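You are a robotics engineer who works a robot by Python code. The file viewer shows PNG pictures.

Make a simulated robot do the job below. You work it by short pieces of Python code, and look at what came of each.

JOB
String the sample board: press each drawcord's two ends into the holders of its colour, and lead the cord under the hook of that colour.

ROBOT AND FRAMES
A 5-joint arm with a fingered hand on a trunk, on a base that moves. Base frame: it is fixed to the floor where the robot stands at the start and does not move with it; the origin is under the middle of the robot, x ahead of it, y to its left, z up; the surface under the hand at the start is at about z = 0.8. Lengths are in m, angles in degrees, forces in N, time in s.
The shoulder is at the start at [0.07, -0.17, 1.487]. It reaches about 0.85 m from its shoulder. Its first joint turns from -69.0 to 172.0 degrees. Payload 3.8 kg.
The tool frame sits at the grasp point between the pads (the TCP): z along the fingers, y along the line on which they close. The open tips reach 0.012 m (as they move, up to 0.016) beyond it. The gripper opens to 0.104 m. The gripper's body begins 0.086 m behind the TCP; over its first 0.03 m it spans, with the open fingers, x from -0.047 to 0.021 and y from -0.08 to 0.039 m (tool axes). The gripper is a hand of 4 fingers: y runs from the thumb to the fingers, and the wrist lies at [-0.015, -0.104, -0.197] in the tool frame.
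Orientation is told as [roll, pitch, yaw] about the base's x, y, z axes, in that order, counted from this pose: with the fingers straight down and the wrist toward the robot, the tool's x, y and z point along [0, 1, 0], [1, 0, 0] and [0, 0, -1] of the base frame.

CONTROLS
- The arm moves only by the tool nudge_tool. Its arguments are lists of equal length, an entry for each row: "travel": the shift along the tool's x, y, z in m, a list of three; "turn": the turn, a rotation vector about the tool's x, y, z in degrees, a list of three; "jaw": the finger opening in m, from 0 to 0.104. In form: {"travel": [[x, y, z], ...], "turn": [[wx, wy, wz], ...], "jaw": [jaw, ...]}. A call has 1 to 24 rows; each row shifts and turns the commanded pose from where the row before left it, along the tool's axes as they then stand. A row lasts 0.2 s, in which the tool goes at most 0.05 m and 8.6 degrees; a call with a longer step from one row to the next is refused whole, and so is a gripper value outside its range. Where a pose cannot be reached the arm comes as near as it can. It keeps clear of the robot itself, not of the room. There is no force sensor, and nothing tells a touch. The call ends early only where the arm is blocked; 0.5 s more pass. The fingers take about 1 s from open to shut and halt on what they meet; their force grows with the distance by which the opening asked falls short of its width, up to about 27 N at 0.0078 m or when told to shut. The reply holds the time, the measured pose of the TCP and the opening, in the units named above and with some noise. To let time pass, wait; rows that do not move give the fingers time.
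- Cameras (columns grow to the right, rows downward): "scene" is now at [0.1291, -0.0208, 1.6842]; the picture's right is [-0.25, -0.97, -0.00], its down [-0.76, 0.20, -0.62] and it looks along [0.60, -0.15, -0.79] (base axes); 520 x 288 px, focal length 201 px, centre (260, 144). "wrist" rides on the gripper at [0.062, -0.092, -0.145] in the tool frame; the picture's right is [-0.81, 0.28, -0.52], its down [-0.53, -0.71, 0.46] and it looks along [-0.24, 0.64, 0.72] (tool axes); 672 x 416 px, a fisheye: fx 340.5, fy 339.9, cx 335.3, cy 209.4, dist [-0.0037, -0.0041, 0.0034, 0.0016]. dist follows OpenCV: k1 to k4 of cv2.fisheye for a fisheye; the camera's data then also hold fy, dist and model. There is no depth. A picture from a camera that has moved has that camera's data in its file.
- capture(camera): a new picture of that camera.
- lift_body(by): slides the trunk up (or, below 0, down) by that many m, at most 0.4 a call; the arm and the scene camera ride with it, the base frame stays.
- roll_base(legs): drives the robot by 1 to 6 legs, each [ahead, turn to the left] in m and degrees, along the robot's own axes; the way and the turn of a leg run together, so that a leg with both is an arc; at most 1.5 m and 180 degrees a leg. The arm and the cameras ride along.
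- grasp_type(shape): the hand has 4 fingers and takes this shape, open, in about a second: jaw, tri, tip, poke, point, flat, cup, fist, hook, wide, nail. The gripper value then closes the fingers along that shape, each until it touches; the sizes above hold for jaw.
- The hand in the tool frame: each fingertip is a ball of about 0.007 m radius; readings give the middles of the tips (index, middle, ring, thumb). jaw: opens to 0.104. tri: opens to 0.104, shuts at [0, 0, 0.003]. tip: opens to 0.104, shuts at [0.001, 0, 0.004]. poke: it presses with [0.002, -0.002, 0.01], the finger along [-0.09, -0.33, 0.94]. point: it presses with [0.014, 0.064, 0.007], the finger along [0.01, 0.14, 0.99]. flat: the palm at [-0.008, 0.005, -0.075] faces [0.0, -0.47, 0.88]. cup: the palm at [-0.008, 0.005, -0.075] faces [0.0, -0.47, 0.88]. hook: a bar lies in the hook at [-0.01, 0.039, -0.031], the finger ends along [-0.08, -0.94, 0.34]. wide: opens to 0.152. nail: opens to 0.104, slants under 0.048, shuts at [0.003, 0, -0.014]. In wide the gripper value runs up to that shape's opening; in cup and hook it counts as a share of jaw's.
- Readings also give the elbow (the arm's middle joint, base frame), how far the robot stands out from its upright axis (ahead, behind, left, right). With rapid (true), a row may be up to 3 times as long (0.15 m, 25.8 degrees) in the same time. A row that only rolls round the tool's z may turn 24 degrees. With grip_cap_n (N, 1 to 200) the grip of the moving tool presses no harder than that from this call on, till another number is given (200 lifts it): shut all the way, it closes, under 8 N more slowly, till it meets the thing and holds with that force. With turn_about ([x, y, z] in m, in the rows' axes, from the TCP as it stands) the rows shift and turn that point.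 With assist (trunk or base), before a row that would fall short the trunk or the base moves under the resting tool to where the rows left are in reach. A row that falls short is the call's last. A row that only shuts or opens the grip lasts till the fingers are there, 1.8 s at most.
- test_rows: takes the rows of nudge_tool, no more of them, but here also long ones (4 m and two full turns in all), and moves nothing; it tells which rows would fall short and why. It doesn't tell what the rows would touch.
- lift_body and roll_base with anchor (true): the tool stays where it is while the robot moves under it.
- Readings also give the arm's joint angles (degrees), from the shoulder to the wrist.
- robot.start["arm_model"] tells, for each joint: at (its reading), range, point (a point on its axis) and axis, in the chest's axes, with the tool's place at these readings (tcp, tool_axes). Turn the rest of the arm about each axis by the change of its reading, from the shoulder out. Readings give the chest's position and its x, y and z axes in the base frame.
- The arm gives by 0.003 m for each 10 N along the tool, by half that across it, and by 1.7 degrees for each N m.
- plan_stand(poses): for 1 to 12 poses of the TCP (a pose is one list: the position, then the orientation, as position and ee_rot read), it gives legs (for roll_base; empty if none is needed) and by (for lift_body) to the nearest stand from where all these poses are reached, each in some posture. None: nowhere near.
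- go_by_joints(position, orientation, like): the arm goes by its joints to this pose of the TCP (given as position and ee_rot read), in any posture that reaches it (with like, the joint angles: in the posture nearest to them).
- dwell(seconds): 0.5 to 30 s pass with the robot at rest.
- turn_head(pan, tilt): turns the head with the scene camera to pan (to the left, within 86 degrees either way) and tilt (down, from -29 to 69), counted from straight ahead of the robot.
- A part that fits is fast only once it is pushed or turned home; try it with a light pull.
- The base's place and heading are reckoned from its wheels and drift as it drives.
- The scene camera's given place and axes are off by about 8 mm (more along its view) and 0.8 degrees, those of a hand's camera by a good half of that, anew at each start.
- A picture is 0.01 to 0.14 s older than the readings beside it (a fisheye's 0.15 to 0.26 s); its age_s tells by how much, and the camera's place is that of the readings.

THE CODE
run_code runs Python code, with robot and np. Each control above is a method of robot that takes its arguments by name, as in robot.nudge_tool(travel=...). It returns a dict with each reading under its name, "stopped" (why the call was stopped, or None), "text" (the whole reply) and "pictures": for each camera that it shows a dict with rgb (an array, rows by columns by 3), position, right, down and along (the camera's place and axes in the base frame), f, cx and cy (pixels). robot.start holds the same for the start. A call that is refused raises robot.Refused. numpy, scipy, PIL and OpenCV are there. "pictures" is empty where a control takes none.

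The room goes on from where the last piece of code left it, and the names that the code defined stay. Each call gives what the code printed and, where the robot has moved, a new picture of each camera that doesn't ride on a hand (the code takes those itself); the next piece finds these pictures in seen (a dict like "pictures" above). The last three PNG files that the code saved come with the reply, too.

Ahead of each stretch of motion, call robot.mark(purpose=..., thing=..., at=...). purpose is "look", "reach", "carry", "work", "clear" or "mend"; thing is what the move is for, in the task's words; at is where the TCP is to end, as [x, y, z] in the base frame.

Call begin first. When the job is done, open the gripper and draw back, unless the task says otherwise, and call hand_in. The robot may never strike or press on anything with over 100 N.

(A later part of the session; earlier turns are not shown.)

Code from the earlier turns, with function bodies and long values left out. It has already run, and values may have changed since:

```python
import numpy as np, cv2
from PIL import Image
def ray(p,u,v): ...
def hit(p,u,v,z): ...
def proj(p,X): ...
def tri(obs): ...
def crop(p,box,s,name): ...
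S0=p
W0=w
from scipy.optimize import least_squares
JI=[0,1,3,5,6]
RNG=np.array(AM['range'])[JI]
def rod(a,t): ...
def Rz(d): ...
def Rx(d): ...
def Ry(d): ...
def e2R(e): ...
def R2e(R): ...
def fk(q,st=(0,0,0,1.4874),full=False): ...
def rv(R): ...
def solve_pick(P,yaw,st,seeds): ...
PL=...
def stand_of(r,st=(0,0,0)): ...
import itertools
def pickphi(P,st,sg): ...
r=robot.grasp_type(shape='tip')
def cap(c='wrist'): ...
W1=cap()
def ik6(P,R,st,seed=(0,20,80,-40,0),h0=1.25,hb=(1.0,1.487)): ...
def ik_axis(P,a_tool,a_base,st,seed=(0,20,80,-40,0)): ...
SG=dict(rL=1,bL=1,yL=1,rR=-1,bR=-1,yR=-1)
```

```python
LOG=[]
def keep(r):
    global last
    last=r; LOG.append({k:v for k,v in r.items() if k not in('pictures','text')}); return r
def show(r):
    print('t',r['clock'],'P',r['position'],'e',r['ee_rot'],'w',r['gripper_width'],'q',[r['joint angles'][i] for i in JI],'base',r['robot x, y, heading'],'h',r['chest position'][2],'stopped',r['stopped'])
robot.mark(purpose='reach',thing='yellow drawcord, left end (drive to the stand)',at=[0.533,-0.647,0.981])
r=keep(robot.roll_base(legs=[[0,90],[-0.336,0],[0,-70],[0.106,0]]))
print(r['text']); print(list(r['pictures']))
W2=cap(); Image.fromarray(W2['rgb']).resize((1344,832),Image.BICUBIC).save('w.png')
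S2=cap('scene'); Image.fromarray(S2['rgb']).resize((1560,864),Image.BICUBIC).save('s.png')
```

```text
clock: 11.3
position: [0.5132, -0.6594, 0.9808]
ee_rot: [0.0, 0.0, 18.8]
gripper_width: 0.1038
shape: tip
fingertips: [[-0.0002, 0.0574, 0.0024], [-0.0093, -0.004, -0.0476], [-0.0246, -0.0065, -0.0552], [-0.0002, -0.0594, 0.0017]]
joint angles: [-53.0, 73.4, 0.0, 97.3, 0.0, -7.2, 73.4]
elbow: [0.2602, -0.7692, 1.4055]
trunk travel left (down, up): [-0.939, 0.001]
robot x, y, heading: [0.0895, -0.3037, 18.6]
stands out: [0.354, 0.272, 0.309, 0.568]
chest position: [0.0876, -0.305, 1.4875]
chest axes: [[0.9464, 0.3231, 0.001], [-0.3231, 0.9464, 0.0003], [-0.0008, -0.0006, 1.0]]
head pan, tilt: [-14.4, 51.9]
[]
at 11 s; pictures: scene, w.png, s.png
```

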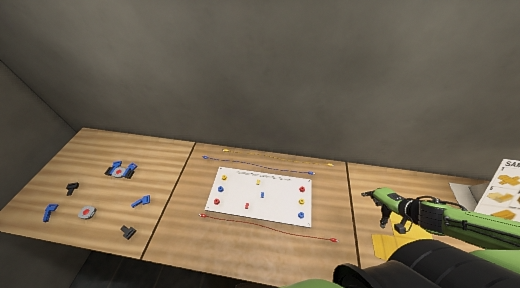

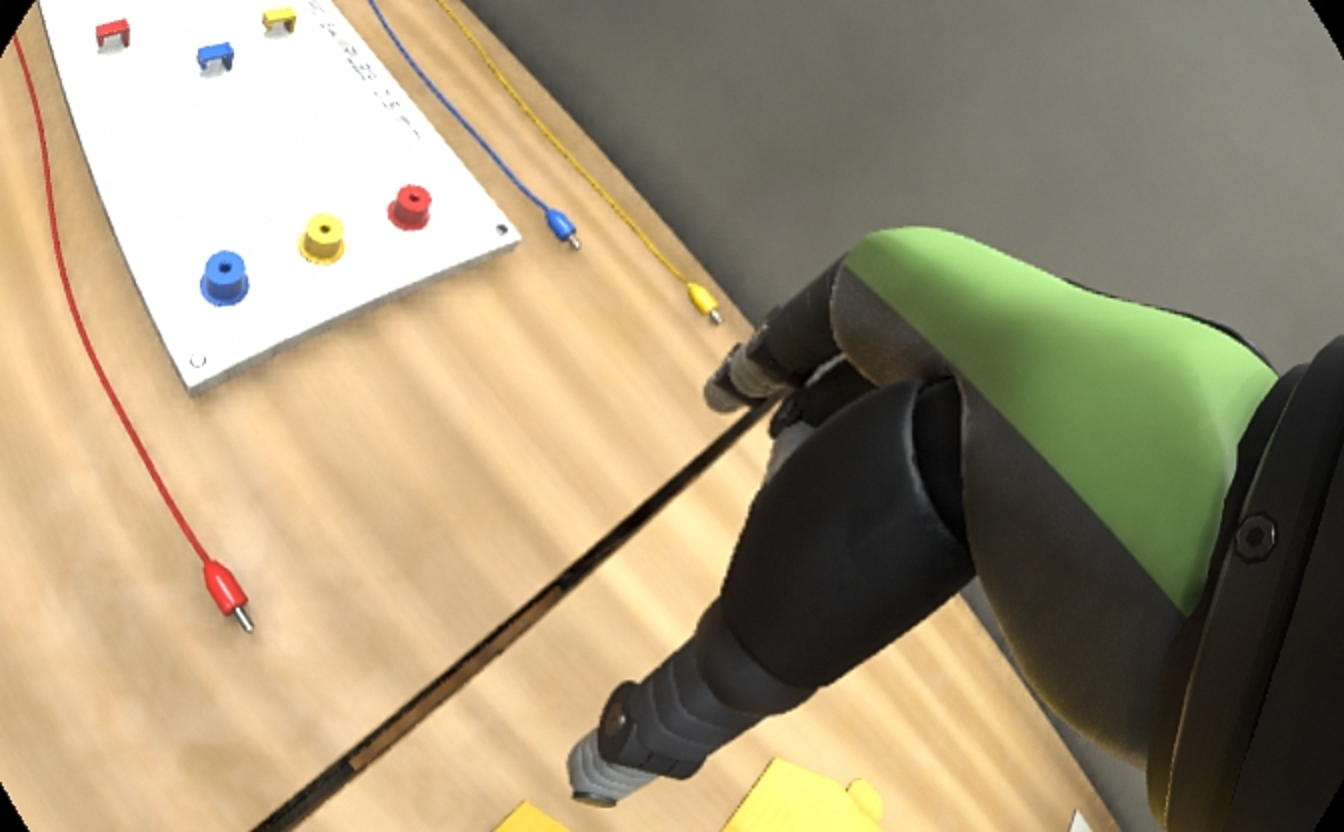

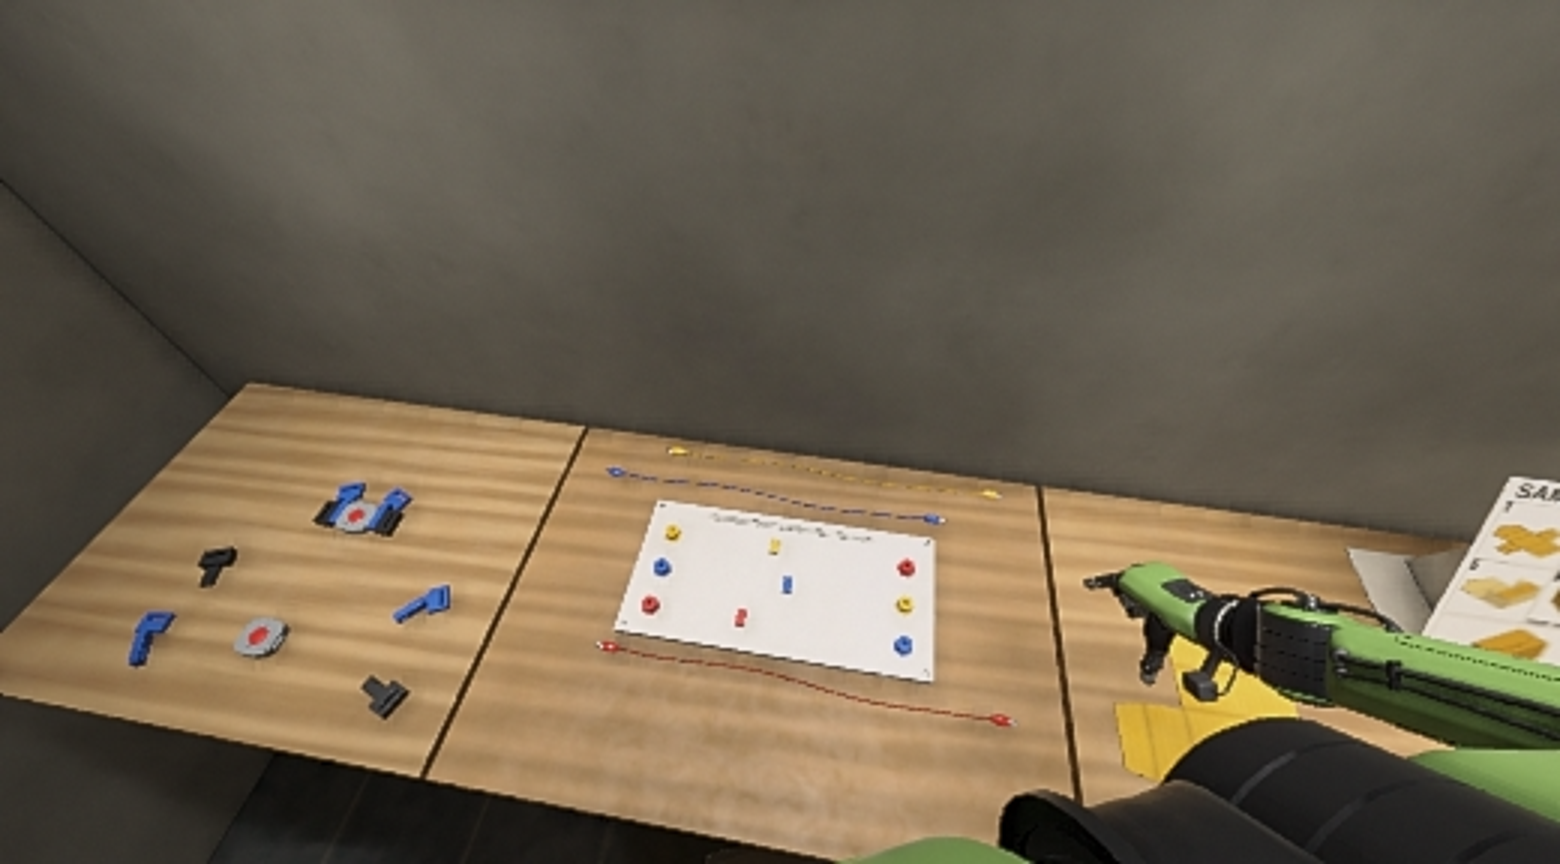

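```python
ps=[cap() for _ in range(8)]
print(np.array([p['position'] for p in ps])); print(np.array([p['along'] for p in ps]))
print(robot.capture(camera='wrist')['taken'])
A=np.array([p['rgb'] for p in ps]).astype(float); print(A.std(0).mean())
def capN(c='wrist',n=4):
    ps=[cap(c) for _ in range(n)]
    p=dict(ps[-1]); p['rgb']=np.mean([x['rgb'] for x in ps],0).round().astype(np.uint8)
    for k in('position','right','down','along'): p[k]=np.mean([x[k] for x in ps],0)
    U,_,Vt=np.linalg.svd(np.c_[p['right'],p['down'],p['along']]); R=U@Vt; p['right'],p['down'],p['along']=R.T
    return p
W2=capN(); S2=capN('scene')
crop(W2,(30,0,170,50),10,'a.png'); crop(W2,(90,80,300,160),7,'b.png'); crop(W2,(85,265,145,325),12,'c.png')
```

```text
[[ 0.4055 -0.6307  1.1266]
 [ 0.4055 -0.6307  1.1266]
 [ 0.4055 -0.6307  1.1266]
 [ 0.4055 -0.6307  1.1266]
 [ 0.4055 -0.6307  1.1266]
 [ 0.4055 -0.6307  1.1266]
 [ 0.4055 -0.6307  1.1266]
 [ 0.4055 -0.6307  1.1266]]
[[ 0.6893 -0.0223 -0.7242]
 [ 0.6893 -0.0223 -0.7242]
 [ 0.6893 -0.0223 -0.7242]
 [ 0.6893 -0.0223 -0.7242]
 [ 0.6893 -0.0223 -0.7242]
 [ 0.6893 -0.0223 -0.7242]
 [ 0.6893 -0.0223 -0.7242]
 [ 0.6893 -0.0223 -0.7242]]

3.3316661470502393
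at 11 s; pictures: a.png, b.png, c.png
```

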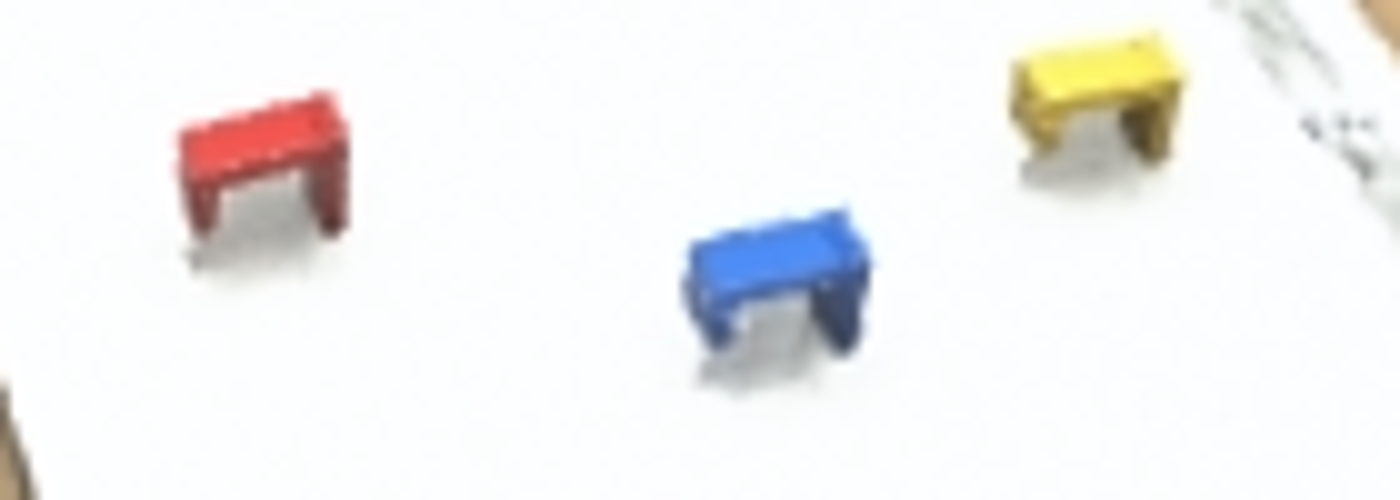

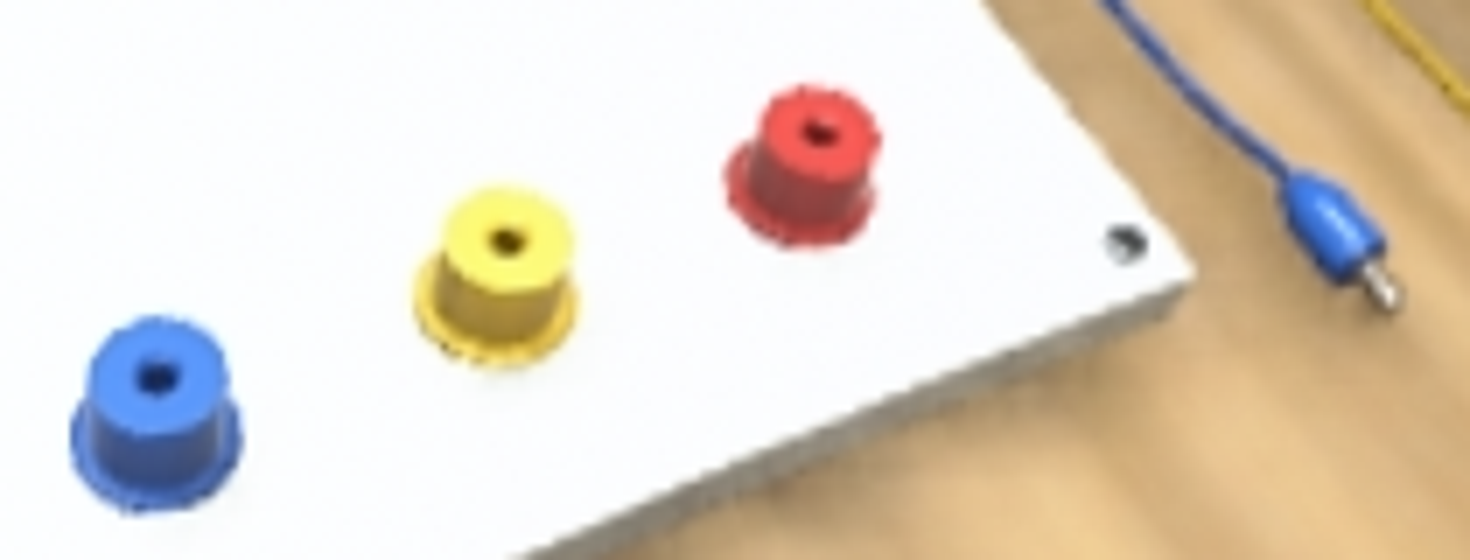

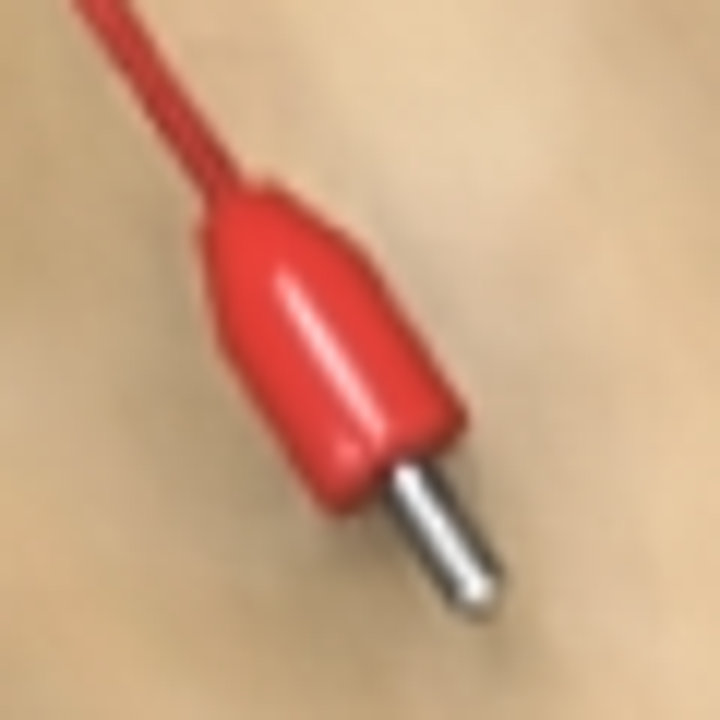

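```python
def grid(p,box,s,name,marks=(),step=10):
    from PIL import ImageDraw
    im=Image.fromarray(p['rgb']).crop(box); im=im.resize((im.width*s,im.height*s),Image.BICUBIC); d=ImageDraw.Draw(im)
    T=lambda u,v:((u-box[0]+.5)*s,(v-box[1]+.5)*s)
    for u in range(-(-box[0]//step)*step,box[2],step): x=T(u,0)[0]; d.line([x,0,x,8],fill=(0,255,0)); d.text((x+2,8),str(u),fill=(0,160,0))
    for v in range(-(-box[1]//step)*step,box[3],step): y=T(0,v)[1]; d.line([0,y,8,y],fill=(0,255,0)); d.text((10,y-5),str(v),fill=(0,160,0))
    for m in marks:
        x,y=T(*m[:2]); c=m[2] if len(m)>2 else (0,255,0); d.line([x-5,y,x+5,y],fill=c); d.line([x,y-5,x,y+5],fill=c)
    im.save(name)
def unz(box,s,x,y): return (box[0]+x/s-.5,box[1]+y/s-.5)
grid(S2,(190,140,350,250),9,'a.png')
```

```text
at 11 s; pictures: a.png
```

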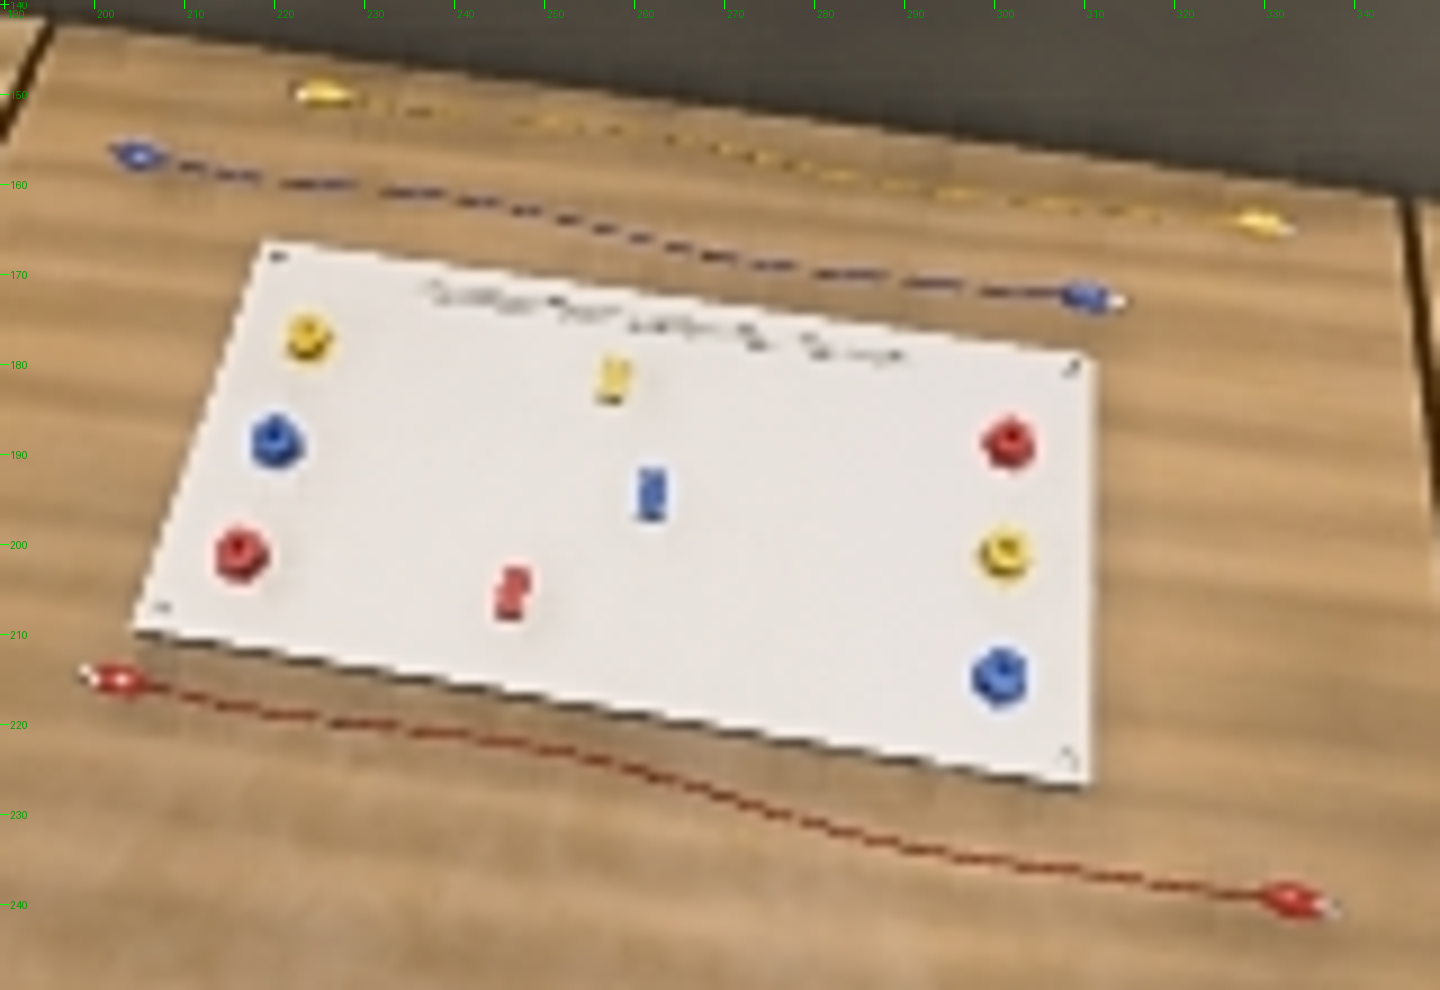

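```python
b=(190,140,350,250)
s2={k:unz(b,9,*v) for k,v in dict(yL=(309,330),bL=(275,433),rL=(239,547),rR=(1011,435),yR=(1006,546),bR=(1003,667),pyL=(324,93),pbL=(137,156),prL=(116,680),pyR=(1260,221),pbR=(1086,297),prR=(1292,899),c1=(264,239),c2=(1099,358),c3=(1096,786),c4=(131,630),hy=(615,378),hb=(652,490),hr=(513,588)).items()}
bb=(90,80,300,160)
w2={k:unz(bb,7,*v) for k,v in dict(bR=(157,378),yR=(508,241),rR=(819,132),pbR=(1330,226),c2=(1196,272)).items()}
w2.update(prR=unz((85,265,145,325),12,325,345),pyR=(350.5,148.5),c3=(93.5,193.5),hr=unz((30,0,170,50),10,262,138),hb=unz((30,0,170,50),10,776,254),hy=unz((30,0,170,50),10,1097,70))
for k in w2: print(k,tri([(S2,*s2[k]),(W2,*w2[k])]))
for k in ('pyL','pbL','prL'): print(k,hit(S2,*s2[k],0.822))
for k in ('yL','bL','rL'): print(k,hit(S2,*s2[k],0.848))
def stand(r=None):
    r=r or last; c=r['chest position']; a=r['chest axes']; return (c[0],c[1],np.degrees(np.arctan2(a[0][1],a[0][0])),c[2])
def qof(r=None): r=r or last; return np.array([r['joint angles'][i] for i in JI])
print(stand(),fk(qof(),stand())[0],last['position'])
P=hit(S2,*s2['pyL'],0.822)
for h in (1.1,1.15,1.2,1.25):
    st=(*stand()[:3],h); q,e=ik_axis(P,np.array([0,1,0.]),Rz(-5)@[1,0,0.],st); p,R,J=fk(q,st,True); print(h,q,e,R2e(R),J[2],J[3])
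```

```text
bR (array([ 0.5209, -0.4302,  0.841 ]), [array([ 0. , -0.3]), array([-1. ,  0.7])])
yR (array([ 0.5813, -0.435 ,  0.8411]), [array([ 0.1, -0.5]), array([-1.8,  1. ])])
rR (array([ 0.6401, -0.4406,  0.8436]), [array([ 0.2, -0.6]), array([-2.4,  1. ])])
pbR (array([ 0.7356, -0.4902,  0.8245]), [array([ 0.5, -0.7]), array([-2.9,  0.6])])
c2 (array([ 0.6929, -0.4913,  0.8331]), [array([ 0.3, -0.5]), array([-2.3,  0.6])])
prR (array([ 0.4356, -0.558 ,  0.8147]), [array([-0.1, -0.2]), array([-0.4,  0.5])])
pyR (array([ 0.7884, -0.59  ,  0.8288]), [array([ 0.5, -0.5]), array([-2.4,  0.1])])
c3 (array([ 0.4746, -0.4723,  0.8264]), [array([-0. , -0.3]), array([-0.7,  0.7])])
hr (array([ 0.5382, -0.1986,  0.848 ]), [array([ 0. , -0.3]), array([-0.8,  0.5])])
hb (array([ 0.5936, -0.2611,  0.8472]), [array([ 0.1, -0.4]), array([-1.1,  0.6])])
hy (array([ 0.6537, -0.2383,  0.8489]), [array([ 0.2, -0.6]), array([-1.9,  0.8])])
pyL [ 0.8378 -0.0483  0.822 ]
pbL [0.7848 0.0511 0.822 ]
prL [ 0.4876 -0.0134  0.822 ]
yL [ 0.6662 -0.0758  0.848 ]
bL [ 0.6071 -0.0698  0.848 ]
rL [ 0.5468 -0.0644  0.848 ]
(0.0876, -0.305, np.float64(18.849852663928782), 1.4875) [ 0.5129 -0.6595  0.982 ] [0.5132, -0.6594, 0.9808]
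1.1 [ 56.9826 -10.0621  45.2357 -53.8912  41.7855] 4.95918388412168e-15 [34.6987  0.     -5.    ] [ 0.4699 -0.2905  0.9428] [ 0.7228 -0.1634  0.9756]
1.15 [ 56.6917  -9.7393  36.0031 -44.6486  41.3736] 2.6150557734721683e-12 [34.1771 -0.     -5.    ] [ 0.4701 -0.2925  0.9911] [ 0.723  -0.1621  0.9768]
1.2 [ 63.6737  -9.3707  11.4523 -27.1763  42.0233] 0.008057410088073255 [33.4706 -0.2    -5.1648] [ 0.4873 -0.2889  1.0781] [ 0.7211 -0.1603  0.9784]
1.25 [ 58.6591  -9.1292  11.1299 -19.1981  42.8378] 0.09430646348953227 [35.9057 -1.7376 -6.5358] [ 0.4767 -0.294   1.1011] [ 0.7012 -0.1698  0.9772]
at 11 s; pictures: none, as the robot has not moved
```

```python
def enh(p,g=0.6):
    q=dict(p); q['rgb']=(255*(p['rgb']/255.)**g).astype(np.uint8); return q
grid(enh(S2),(0,40,130,288),5,'a.png',step=20); grid(enh(S0),(0,100,130,288),6,'b.png',step=20)
for uv in [(247/3,383/3),(587/3,428/3),(1038/3,486/3),(1450/3,537/3)]: print(hit(S2,*uv,0.815))
for uv in [(275/3,755/3),(210/3,860/3)]: print('floor',hit(S2,*uv,0))
```

```text
[0.9382 0.8229 0.815 ]
[0.8789 0.1272 0.815 ]
[ 0.8138 -0.6782  0.815 ]
[ 0.7657 -1.3223  0.815 ]
floor [0.4132 1.0017 0.    ]
floor [0.1965 1.0223 0.    ]
at 11 s; pictures: a.png, b.png
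```

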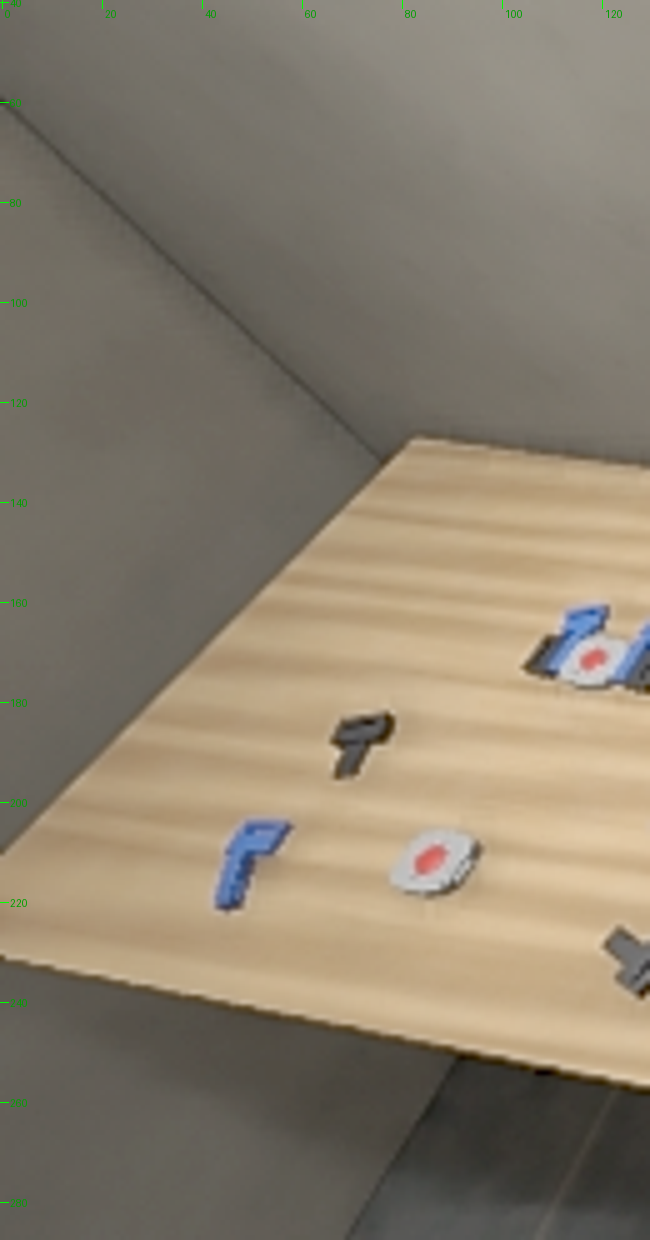

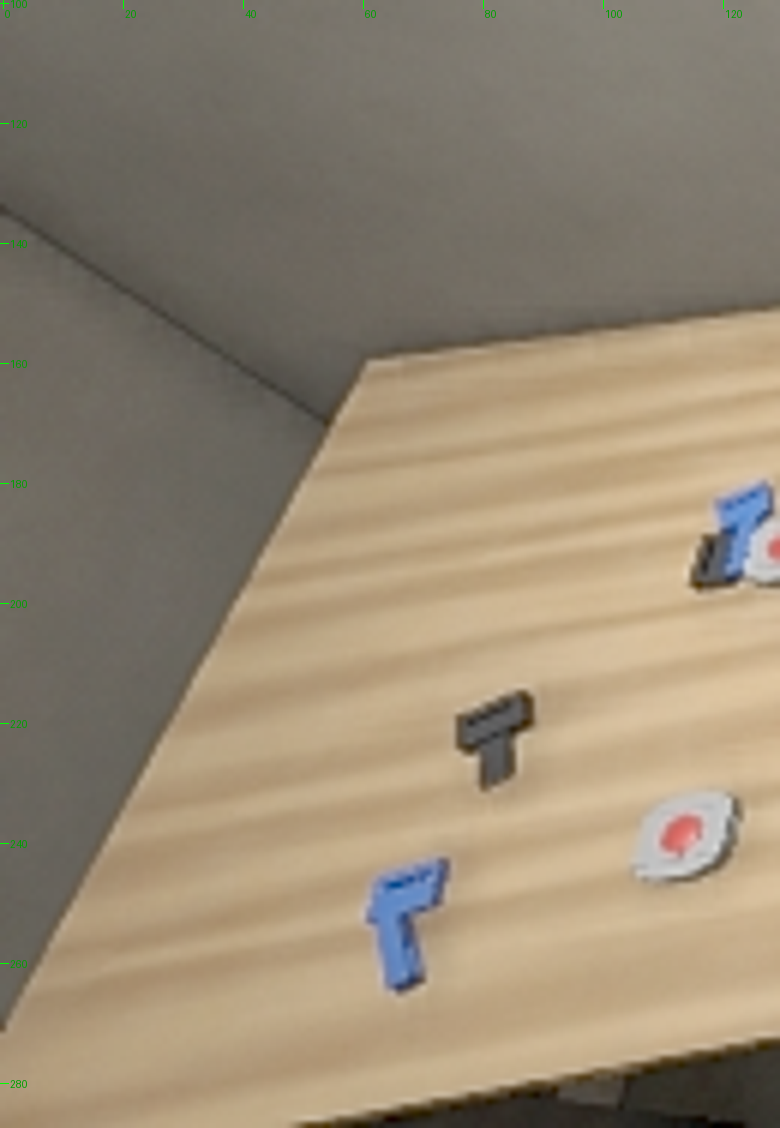

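```python
def wallx(p,uv):
    d=ray(p,*uv); o=p['position']; n=np.array([np.sin(np.radians(4.9)),np.cos(np.radians(4.9)),0]); t=(np.array([0.4132,1.0017,0])-o)@n/(d@n); X=o+t*d
    ex=np.array([n[1],-n[0],0]); return X,(X-[0.9382,0.8229,0.815])@ex
for p,uv in [(S2,(0,59.5)),(S2,(76,131.7)),(S0,(0,134)),(S0,(54,169.7))]: print(wallx(p,uv))
```

```text
(array([0.9813, 0.953 , 1.2083]), np.float64(0.03186692844740373))
(array([0.975 , 0.9535, 0.7268]), np.float64(0.025478944768107217))
(array([0.984 , 0.9528, 1.0093]), np.float64(0.03450935037807187))
(array([0.9795, 0.9532, 0.7095]), np.float64(0.029997479038310775))
at 11 s; pictures: none, as the robot has not moved
```

```python
import time
def pose(r=None): r=r or last; return np.array(r['position']),e2R(r['ee_rot'])
def rows_for(path,start):
    P,R=start; tr=[];tu=[];jw=[]
    for (P2,R2,j) in path:
        tr.append([float(x) for x in R.T@(P2-P)]); tu.append([float(x) for x in np.degrees(rv(R.T@R2))]); jw.append(float(j)); P,R=P2,R2
    return dict(travel=tr,turn=tu,jaw=jw)
def ease(n,k=0.5):
    t=np.linspace(0,1,n+1)[1:]; return (1-k)*t+k*(3*t**2-2*t**3)
def ik_free(P,R,st,seed,w=None):
    # nearest reachable orientation at exact position
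    def f(x):
        p,Rr=fk(x,st); e=rv(Rr@R.T); return np.r_[(p-P)*200,e if w is None else w@e]
    r=least_squares(f,np.clip(seed,RNG[:,0]+.01,RNG[:,1]-.01),bounds=(RNG[:,0],RNG[:,1]),x_scale=50); return r.x
def jpath(qa,qb,st,n,ja,jb):
    return [(*fk(qa+(qb-qa)*s,st),ja+(jb-ja)*s) for s in ease(n)]
def chk(rows):
    return max(np.linalg.norm(rows['travel'],axis=1)),max(np.linalg.norm(rows['turn'],axis=1))
st=stand(); stl=(*st[:3],1.15)
for Pm in ([0.62,-0.12,0.97],[0.66,-0.14,0.95],[0.72,-0.1,0.93],[0.79,-0.06,0.88]):
    q,e=ik_axis(np.array(Pm),np.array([0,1,0.]),Rz(-5)@[1,0,0.],stl); p,R,J=fk(q,stl,True); print(Pm,q,e,R2e(R),J[2],J[3])
qm,e=ik_axis(np.array([0.66,-0.14,0.95]),np.array([0,1,0.]),Rz(-5)@[1,0,0.],stl)
path=jpath(qof(),qm,st,20,0.104,0.032)
for a in path[::2]: print(a[0],R2e(a[1]))
rows=rows_for(path,fk(qof(),st)); print(chk(rows))
print(robot.test_rows(**rows)['text'])
```

```text
[0.62, -0.12, 0.97] [ 24.2718 -20.3123 124.271  -94.1747  39.6687] 3.584090317853576e-14 [48.078  0.    -5.   ] [ 0.3199 -0.2799  0.872 ] [ 0.5022 -0.2672  1.0906]
[0.66, -0.14, 0.95] [ 29.5211 -13.7099 116.177  -95.4356  38.7345] 4.295827419908102e-09 [39.5151  0.     -5.    ] [ 0.3608 -0.3055  0.8777] [ 0.5439 -0.2675  1.0926]
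[0.72, -0.1, 0.93] [ 35.8215 -13.2162  97.6552 -83.0621  40.2568] 2.0592309827051733e-12 [39.4745  0.     -5.    ] [ 0.3893 -0.2988  0.8994] [ 0.6039 -0.2274  1.0727]
[0.79, -0.06, 0.88] [ 44.9957 -11.7455  69.2164 -64.5443  41.3462] 5.956641773014894e-15 [37.6316 -0.     -5.    ] [ 0.4285 -0.2944  0.936 ] [ 0.6744 -0.1828  1.027 ]
[ 0.5212 -0.6559  0.982 ] [-0.4591 -1.781  16.5766]
[ 0.5426 -0.6428  0.9821] [-0.9157 -5.9424 10.3655]
[ 0.5686 -0.6176  0.9834] [ 0.3239 -9.8918  2.6095]
[ 0.5977 -0.5759  0.9887] [  3.8334 -12.2528  -5.7655]
[ 0.6282 -0.5156  1.0032] [  9.2988 -12.1104 -13.2423]
[ 0.6568 -0.4395  1.0327] [ 15.7966  -9.6027 -18.0782]
[ 0.6779 -0.3555  1.08  ] [ 22.4716  -5.9171 -19.2205]
[ 0.6865 -0.2745  1.1415] [ 28.7569  -2.5708 -16.8589]
[ 0.6815 -0.2065  1.2072] [ 34.1385  -0.561  -12.2572]
[ 0.6677 -0.1571  1.265 ] [38.1288  0.0405 -7.1791]
(np.float64(0.051281662552142816), np.float64(4.423854240718985))
would fall short: row 20 (row 20: the arm would meet the robot's body; short by 0.01 m and 1.0 degrees; the last pose is in reach with the trunk moved by -0.05 m; with assist the robot looks for a place from which the rows are in reach)
fingertips at the last pose, as now bent (base frame): [[0.72, -0.143, 1.284], [0.655, -0.175, 1.316], [0.65, -0.193, 1.312], [0.602, -0.133, 1.284]]
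at 11 s; pictures: scene
```

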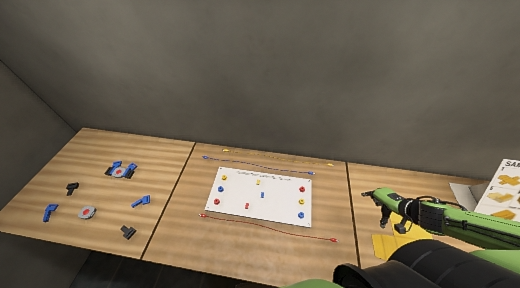

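```python
def testq(qb,via=None):
    st=stand(); qa=qof()
    if via is None: via=np.array(qb,float).copy(); via[1]=max(via[1],10)
    path=jpath(qa,via,st,16,0.03,0.03)+jpath(via,np.array(qb,float),st,8,0.03,0.03)
    rows=rows_for(path,fk(qa,st)); t=robot.test_rows(**rows)['text']; return t.split('\n')[0][:150]
for q in [(56.7,-9.7,36,-44.6,41.4),(45,-11.7,69,-64.5,41),(36,-13.2,97,-83,40),(36,-16,60,-50,40),(50,-20,50,-50,40),(20,-8,80,-50,40),(20,-11,80,-50,40),(0,-5,90,-50,40),(0,-9,90,-50,40),(-20,-3,100,-50,40),(-20,3,100,-50,40)]:
    print(q,testq(q))
```

```text
(56.7, -9.7, 36, -44.6, 41.4) every row is in reach
(45, -11.7, 69, -64.5, 41) every row is in reach
(36, -13.2, 97, -83, 40) every row is in reach
(36, -16, 60, -50, 40) would fall short: row 24 (row 24: the arm would meet the robot's body; short by 0.011 m and 1.0 degrees; the last pose is in reach with the trunk move
(50, -20, 50, -50, 40) would fall short: row 24 (row 24: the arm would meet the robot's body; short by 0.015 m and 1.0 degrees; the last pose is in reach with the trunk move
(20, -8, 80, -50, 40) every row is in reach
(20, -11, 80, -50, 40) would fall short: row 24 (row 24: the arm would meet the robot's body; short by 0.009 m and 1.0 degrees; no clear posture reaches the last pose from h
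(0, -5, 90, -50, 40) every row is in reach
(0, -9, 90, -50, 40) every row is in reach
(-20, -3, 100, -50, 40) would fall short: row 23, 24 (row 23: the arm would meet the robot's body; short by 0.01 m and 1.0 degrees; no clear posture reaches the last pose fro
(-20, 3, 100, -50, 40) every row is in reach
at 11 s; pictures: scene
```

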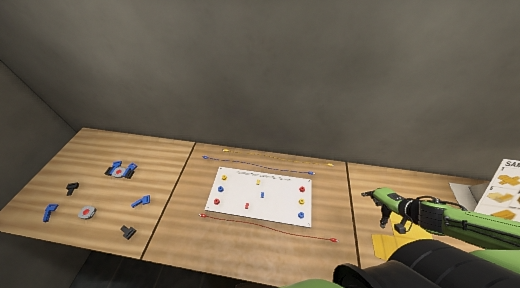

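```python
DOWN=np.array([0,0,-1.])
def pin_tool(phi,sg): return np.array([sg*np.cos(np.radians(phi)),0,np.sin(np.radians(phi))])
SK=dict(yL=[.666,-.076,.865],bL=[.607,-.07,.865],rL=[.547,-.064,.865],rR=[.64,-.44,.865],yR=[.581,-.435,.865],bR=[.521,-.43,.865])
PL=dict(rL=[.4876,-.0134,.822],rR=[.4356,-.558,.822],bL=[.785,.051,.822],bR=[.7356,-.49,.822],yL=[.838,-.048,.822],yR=[.79,-.59,.822])
def rep(q,st,e):
    p,R,J=fk(q,st,True); return 'q%s e%s elbow%s wrist z %.2f %s'%(np.round(q).astype(int),np.round(R2e(R)).astype(int),np.round(J[2],2),J[3][2],'' if e<1e-4 else 'ERR %.3f'%e)
x0,y0=stand()[:2]
for k,hd,phi in [('yL',18.8,34),('yR',35,40),('bL',35,42),('bR',40,40),('bR',35,35),('rL',35,45),('rR',35,40)]:
    print(k,hd,phi)
    for h in (1.15,1.2,1.25,1.3,1.4):
        st=(x0,y0,hd,h)
        q,e=ik_axis(np.array(PL[k]),np.array([0,1,0.]),Rz(-5)@[1,0,0.],st)
        q2,e2=ik_axis(np.array(SK[k]),pin_tool(phi,SG[k]),DOWN,st,seed=(10,10,90,-30,-60*SG[k]))
        print('  ',h,'pick',rep(q,st,e),' | ins',rep(q2,st,e2))
```

```text
yL 18.8 34
   1.15 pick q[ 57 -10  36 -44  41] e[34  0 -5] elbow[ 0.47 -0.29  0.99] wrist z 0.98   | ins q[ 23 -23 100 -69 -91] e[-51   2  89] elbow[ 0.31 -0.27  0.87] wrist z 1.00 ERR 0.211
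   1.2 pick q[ 64  -9  11 -27  42] e[34  0 -5] elbow[ 0.49 -0.29  1.08] wrist z 0.98 ERR 0.010  | ins q[ 18 -23  95 -58 -92] e[-52   2  87] elbow[ 0.28 -0.28  0.91] wrist z 1.00 ERR 0.180
   1.25 pick q[ 59  -9  11 -19  43] e[36 -2 -7] elbow[ 0.48 -0.29  1.1 ] wrist z 0.98 ERR 0.096  | ins q[ 14 -23  88 -46 -93] e[-53   1  85] elbow[ 0.27 -0.28  0.95] wrist z 0.99 ERR 0.131
   1.3 pick q[ 54  -9  11 -13  43] e[37 -3 -7] elbow[ 0.47 -0.3   1.13] wrist z 0.99 ERR 0.206  | ins q[ 12 -23  81 -33 -93] e[-55   0  84] elbow[ 0.25 -0.29  1.  ] wrist z 0.99 ERR 0.060
   1.4 pick q[48 -8 11 -7 41] e[36 -3 -7] elbow[ 0.45 -0.31  1.2 ] wrist z 1.02 ERR 0.477  | ins q[ 15 -20  56 -10 -89] e[-56   0  82] elbow[ 0.28 -0.3   1.1 ] wrist z 0.99 
yR 35 40
   1.15 pick q[  9  54  88 -87  21] e[-43   0  -5] elbow[ 0.45 -0.59  0.96] wrist z 0.98   | ins q[-39  75 144 -97 172] e[ 45   3 -65] elbow[ 0.4  -0.69  1.06] wrist z 0.99 ERR 0.206
   1.2 pick q[  7  51  83 -80  25] e[-39   0  -5] elbow[ 0.44 -0.59  0.99] wrist z 0.98   | ins q[-43  74 144 -93 172] e[ 42   6 -63] elbow[ 0.39 -0.69  1.11] wrist z 1.02 ERR 0.199
   1.25 pick q[  6  48  77 -71  28] e[-35   0  -5] elbow[ 0.43 -0.58  1.03] wrist z 0.99   | ins q[-42  66 137 -83 164] e[ 38   9 -61] elbow[ 0.36 -0.7   1.13] wrist z 1.04 ERR 0.280
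   1.3 pick q[  7  45  68 -61  30] e[-31   0  -5] elbow[ 0.43 -0.57  1.06] wrist z 1.00   | ins q[-46  69  89  30 112] e[50  0 21] elbow[ 0.37 -0.7   1.19] wrist z 0.98 
   1.4 pick q[ 15  38  40 -36  29] e[-22   0  -5] elbow[ 0.44 -0.52  1.15] wrist z 1.01   | ins q[-36  43  83  14 103] e[50  0 -5] elbow[ 0.28 -0.66  1.18] wrist z 0.98 
bL 35 42
   1.15 pick q[ 42  -2  62 -49  56] e[43  0 -5] elbow[ 0.44 -0.25  0.92] wrist z 0.96   | ins q[ 12 -14 123 -78 -78] e[-48   0  92] elbow[ 0.27 -0.28  0.83] wrist z 1.01 
   1.2 pick q[ 42  -2  53 -40  56] e[43  0 -5] elbow[ 0.44 -0.25  0.97] wrist z 0.96   | ins q[  7 -14 118 -68 -78] e[-48   0  90] elbow[ 0.25 -0.3   0.88] wrist z 1.01 
   1.25 pick q[ 44  -2  38 -28  55] e[43  0 -5] elbow[ 0.45 -0.25  1.02] wrist z 0.96   | ins q[  3 -13 111 -57 -77] e[-48   0  89] elbow[ 0.24 -0.31  0.92] wrist z 1.01 
   1.3 pick q[52 -2 11 -8 56] e[43  0 -5] elbow[ 0.47 -0.23  1.11] wrist z 0.96 ERR 0.039  | ins q[  1 -12 103 -47 -76] e[-48   0  88] elbow[ 0.23 -0.32  0.97] wrist z 1.01 
   1.4 pick q[46 -1 11 -4 55] e[41  0 -5] elbow[ 0.45 -0.25  1.18] wrist z 1.00 ERR 0.335  | ins q[  2 -10  82 -27 -73] e[-48   0  86] elbow[ 0.24 -0.33  1.07] wrist z 1.01 
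bR 40 40
   1.15 pick q[   2   53  105 -103   31] e[-41   0  -5] elbow[ 0.45 -0.57  0.94] wrist z 0.98   | ins q[ -34   58  144 -115  172] e[ 42   5 -83] elbow[ 0.38 -0.66  0.99] wrist z 0.97 ERR 0.425
   1.2 pick q[ -2  50 101 -95  36] e[-36   0  -5] elbow[ 0.44 -0.57  0.98] wrist z 0.99   | ins q[ -35   54  144 -115  172] e[ 39   8 -86] elbow[ 0.36 -0.66  1.02] wrist z 1.01 ERR 0.342
   1.25 pick q[ -4  47  96 -86  40] e[-32   0  -5] elbow[ 0.42 -0.57  1.02] wrist z 1.00   | ins q[ -44   58  144 -102  172] e[ 35  10 -76] elbow[ 0.36 -0.68  1.1 ] wrist z 1.05 ERR 0.349
   1.3 pick q[ -5  44  89 -75  44] e[-27   0  -5] elbow[ 0.41 -0.57  1.06] wrist z 1.00   | ins q[-45  54 137 -93 170] e[ 33  13 -76] elbow[ 0.33 -0.68  1.14] wrist z 1.07 ERR 0.418
   1.4 pick q[ -3  38  70 -51  47] e[-16   0  -5] elbow[ 0.39 -0.54  1.13] wrist z 1.02   | ins q[-45  45  82  27  99] e[50  0 10] elbow[ 0.29 -0.67  1.21] wrist z 0.98 
bR 35 35
   1.15 pick q[   8   47  105 -101   27] e[-33   0  -5] elbow[ 0.43 -0.57  0.92] wrist z 0.99   | ins q[-40  69 144 -96 172] e[ 43   8 -68] elbow[ 0.38 -0.69  1.04] wrist z 0.97 ERR 0.478
   1.2 pick q[  4  45 101 -92  31] e[-30   0  -5] elbow[ 0.42 -0.57  0.96] wrist z 1.00   | ins q[-44  69 144 -91 172] e[ 40  11 -65] elbow[ 0.37 -0.7   1.09] wrist z 1.01 ERR 0.411
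   1.25 pick q[  2  42  95 -83  35] e[-26   0  -5] elbow[ 0.4  -0.57  1.  ] wrist z 1.01   | ins q[-46  65 144 -89 169] e[ 37  13 -65] elbow[ 0.35 -0.7   1.13] wrist z 1.05 ERR 0.425
   1.3 pick q[  0  40  88 -73  38] e[-22   0  -5] elbow[ 0.39 -0.56  1.04] wrist z 1.01   | ins q[-51  67  91  37 108] e[55  0 27] elbow[ 0.35 -0.71  1.19] wrist z 0.97 
   1.4 pick q[  2  34  68 -50  41] e[-13   0  -5] elbow[ 0.38 -0.54  1.12] wrist z 1.02   | ins q[-41  40  83  24 100] e[55  0  0] elbow[ 0.25 -0.67  1.18] wrist z 0.97 
rL 35 45
   1.15 pick q[ -7 -23 124 -60  41] e[53  3 -1] elbow[ 0.16 -0.3   0.84] wrist z 0.93 ERR 0.151  | ins q[  6 -23 130 -85 -87] e[-45   0  98] elbow[ 0.22 -0.26  0.84] wrist z 1.02 
   1.2 pick q[-11 -23 116 -47  41] e[53  2 -3] elbow[ 0.14 -0.31  0.89] wrist z 0.93 ERR 0.102  | ins q[  0 -23 125 -73 -87] e[-45   0  95] elbow[ 0.19 -0.28  0.89] wrist z 1.02 
   1.25 pick q[-13 -23 108 -35  41] e[53  0 -4] elbow[ 0.13 -0.32  0.94] wrist z 0.93 ERR 0.033  | ins q[ -4 -21 118 -61 -85] e[-45   0  92] elbow[ 0.18 -0.3   0.93] wrist z 1.02 
   1.3 pick q[-13 -21  98 -25  43] e[53  0 -5] elbow[ 0.14 -0.33  0.98] wrist z 0.93   | ins q[ -6 -20 110 -51 -83] e[-45   0  90] elbow[ 0.17 -0.31  0.98] wrist z 1.02 
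   1.4 pick q[ -6 -15  72  -5  49] e[53  0 -5] elbow[ 0.19 -0.34  1.07] wrist z 0.93   | ins q[ -5 -15  90 -30 -78] e[-45   0  88] elbow[ 0.19 -0.33  1.07] wrist z 1.02 
rR 35 40
   1.15 pick q[ -49   64  144 -115   70] e[-44   4  -8] elbow[ 0.34 -0.71  1.03] wrist z 0.95 ERR 0.264  | ins q[-36  77 141 -96 172] e[ 48   1 -65] elbow[ 0.41 -0.69  1.07] wrist z 0.99 ERR 0.043
   1.2 pick q[-66  77 144 -99  98] e[-31   3  -7] elbow[ 0.39 -0.71  1.14] wrist z 0.99 ERR 0.134  | ins q[-40  77 135 -84 172] e[ 45   4 -61] elbow[ 0.41 -0.69  1.12] wrist z 1.01 ERR 0.131
   1.25 pick q[-66  74 141 -89  99] e[-25   6  -7] elbow[ 0.37 -0.71  1.19] wrist z 1.02 ERR 0.120  | ins q[-36  65 128 -75 158] e[ 41   7 -58] elbow[ 0.37 -0.69  1.12] wrist z 1.03 ERR 0.210
   1.3 pick q[-61  64 131 -76  91] e[-19   9  -8] elbow[ 0.32 -0.72  1.2 ] wrist z 1.03 ERR 0.174  | ins q[-39  66  86  21 118] e[50  0  8] elbow[ 0.37 -0.69  1.17] wrist z 0.98 
   1.4 pick q[-54  47 106 -39  81] e[ 0 11 -5] elbow[ 0.24 -0.7   1.24] wrist z 1.03 ERR 0.205  | ins q[-28  42  78   8 107] e[ 50   0 -13] elbow[ 0.3  -0.64  1.17] wrist z 0.98
at 11 s; pictures: none, as the robot has not moved
```

```python
VIEWS={}
def snap(name,scene=True):
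    time.sleep(0.3)
    p=capN(); p['P'],p['R']=pose(); p['tips']=np.array(last['fingertips']); p['w']=last['gripper_width']; p['st']=stand(); VIEWS[name]=p
    if scene: VIEWS[name+'s']=capN('scene')
    return p
def big(p,name='w.png'): Image.fromarray(p['rgb']).resize((1344,832),Image.BICUBIC).save(name)
W2['P'],W2['R']=pose(); W2['tips']=np.array(last['fingertips']); VIEWS['w2']=W2; VIEWS['w2s']=S2
st=stand(); stl=(*st[:3],1.15)
qm=ik_free(np.array([0.765,-0.08,0.915]),e2R([30,-3,-5]),stl,[45,-8,78,-75,38]); print(rep(qm,stl,0))
path=jpath(qof(),qm,st,24,0.104,0.032)
print([np.round(a[0],2) for a in path[::3]])
rows=rows_for(path,fk(qof(),st)); print(chk(rows)); t=robot.test_rows(**rows)['text']; print(t)
if t.startswith('every'):
    robot.mark(purpose='reach',thing='yellow drawcord, left end',at=[0.838,-0.048,0.823])
    for i,(a,b_) in enumerate([(0,13),(13,24)]):
        r=keep(robot.nudge_tool(**{k:v[a:b_] for k,v in rows.items()})); show(r); print(path[b_-1][0],R2e(path[b_-1][1]),r['fingertips'])
        big(snap('a%d'%i),'w%d.png'%i)
```

```text
q[ 44 -12  81 -76  35] e[33 -1 -1] elbow[ 0.42 -0.29  0.93] wrist z 1.07 
[array([ 0.52, -0.66,  0.98]), array([ 0.56, -0.66,  0.98]), array([ 0.61, -0.65,  0.98]), array([ 0.66, -0.59,  0.97]), array([ 0.71, -0.49,  0.98]), array([ 0.76, -0.36,  1.03]), array([ 0.78, -0.23,  1.12]), array([ 0.78, -0.13,  1.2 ])]
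(np.float64(0.052783439388782556), np.float64(4.006526433856996))
every row is in reach
fingertips at the last pose, as now bent (base frame): [[0.825, -0.079, 1.25], [0.762, -0.113, 1.285], [0.758, -0.131, 1.283], [0.707, -0.077, 1.248]]
t 14.4 P [0.7125, -0.4921, 0.9829] e [12.6, -10.8, -20.0] w 0.0673 q [0.4, 26.4, 88.0, -45.2, 52.4] base [0.0894, -0.3037, 18.5] h 1.4873 stopped None
[ 0.7103 -0.4924  0.9847] [ 12.7025 -10.7692 -20.0571] [[-0.0004, 0.0391, 0.0029], [-0.0093, -0.004, -0.0476], [-0.0246, -0.0065, -0.0552], [0.0001, -0.0398, 0.0039]]
Traceback (most recent call last):
  File "code17", line 18, in <module>
    r=keep(robot.nudge_tool(**{k:v[a:b_] for k,v in rows.items()})); show(r); print(path[b_-1][0],R2e(path[b_-1][1]),r['fingertips'])
           ~~~~~~~~~~~~~~~~^^^^^^^^^^^^^^^^^^^^^^^^^^^^^^^^^^^^^^^
Refused: row 3 steps farther than a row can; nothing moved
at 14 s; pictures: scene, w0.png
```

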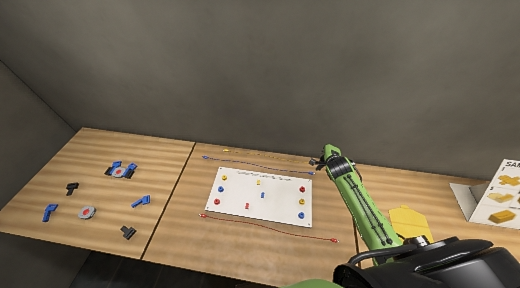

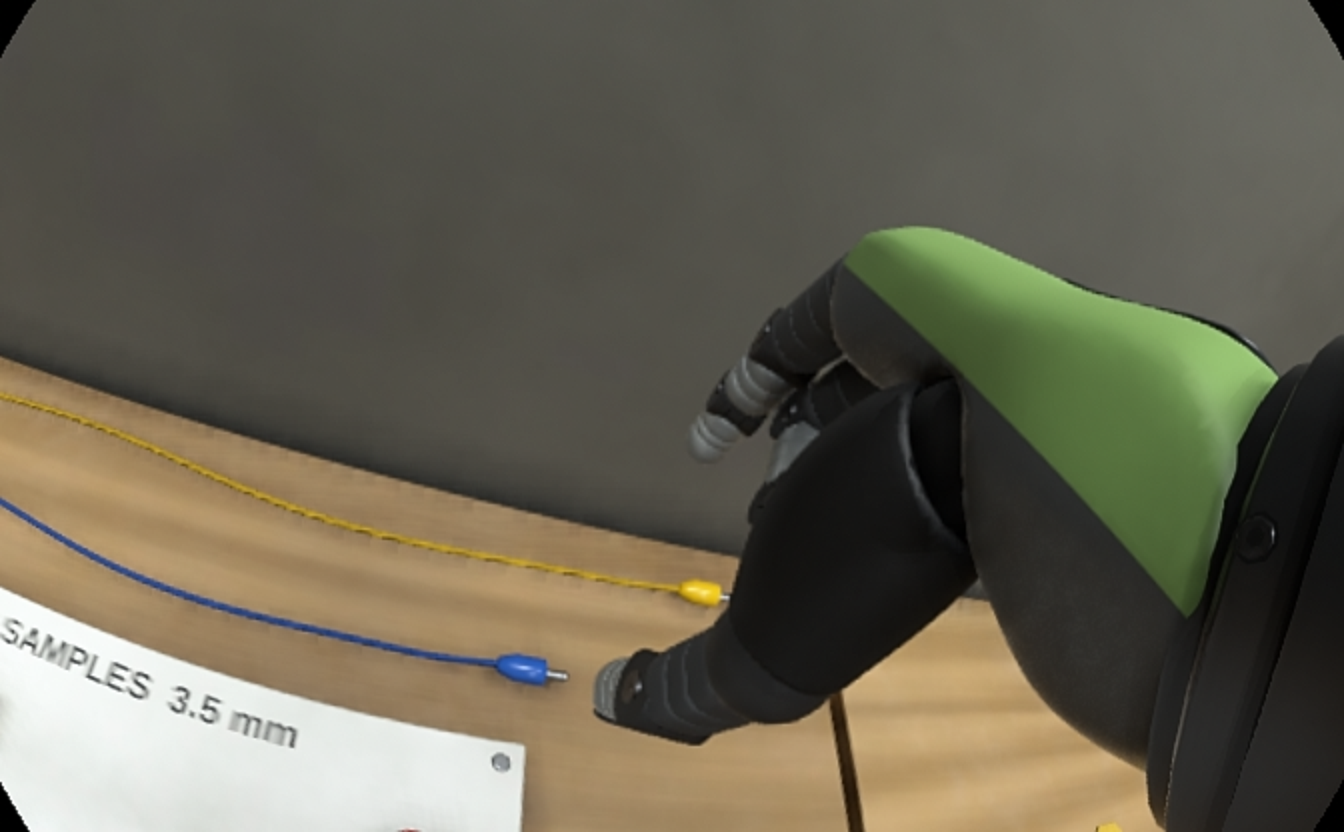

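```python
def run(path,start=None,test=True,**kw):
    rows=rows_for(path,start or pose()); c=chk(rows)
    assert c[0]<0.0499 and c[1]<8.55, c
    if test:
        t=robot.test_rows(**rows)['text']
        if not t.startswith('every'): raise RuntimeError(t)
    r=keep(robot.nudge_tool(**rows,**kw)); show(r); return r
st=stand()
path=jpath(qof(),qm,st,14,0.067,0.032)
r=run(path,start=fk(qof(),st)); print(path[-1][0],r['fingertips'])
r=keep(robot.lift_body(by=-0.26)); show(r)
big(snap('a1'))
big(VIEWS['a1s'],'s.png')
```

```text
t 17.7 P [0.7689, -0.0792, 1.2513] e [33.3, -1.1, -1.0] w 0.0344 q [44.4, -11.7, 79.9, -76.5, 35.6] base [0.0894, -0.3037, 18.5] h 1.4864 stopped None
[ 0.7677 -0.0769  1.2523] [[-0.0006, 0.0231, 0.005], [-0.0093, -0.004, -0.0476], [-0.0246, -0.0065, -0.0552], [0.0006, -0.0243, 0.0033]]
t 21.3 P [0.7679, -0.0783, 0.9919] e [33.4, -1.0, -1.0] w 0.0344 q [44.5, -11.8, 79.7, -76.4, 35.6] base [0.0894, -0.3037, 18.5] h 1.2272 stopped None
at 21 s; pictures: scene, w.png, s.png
```

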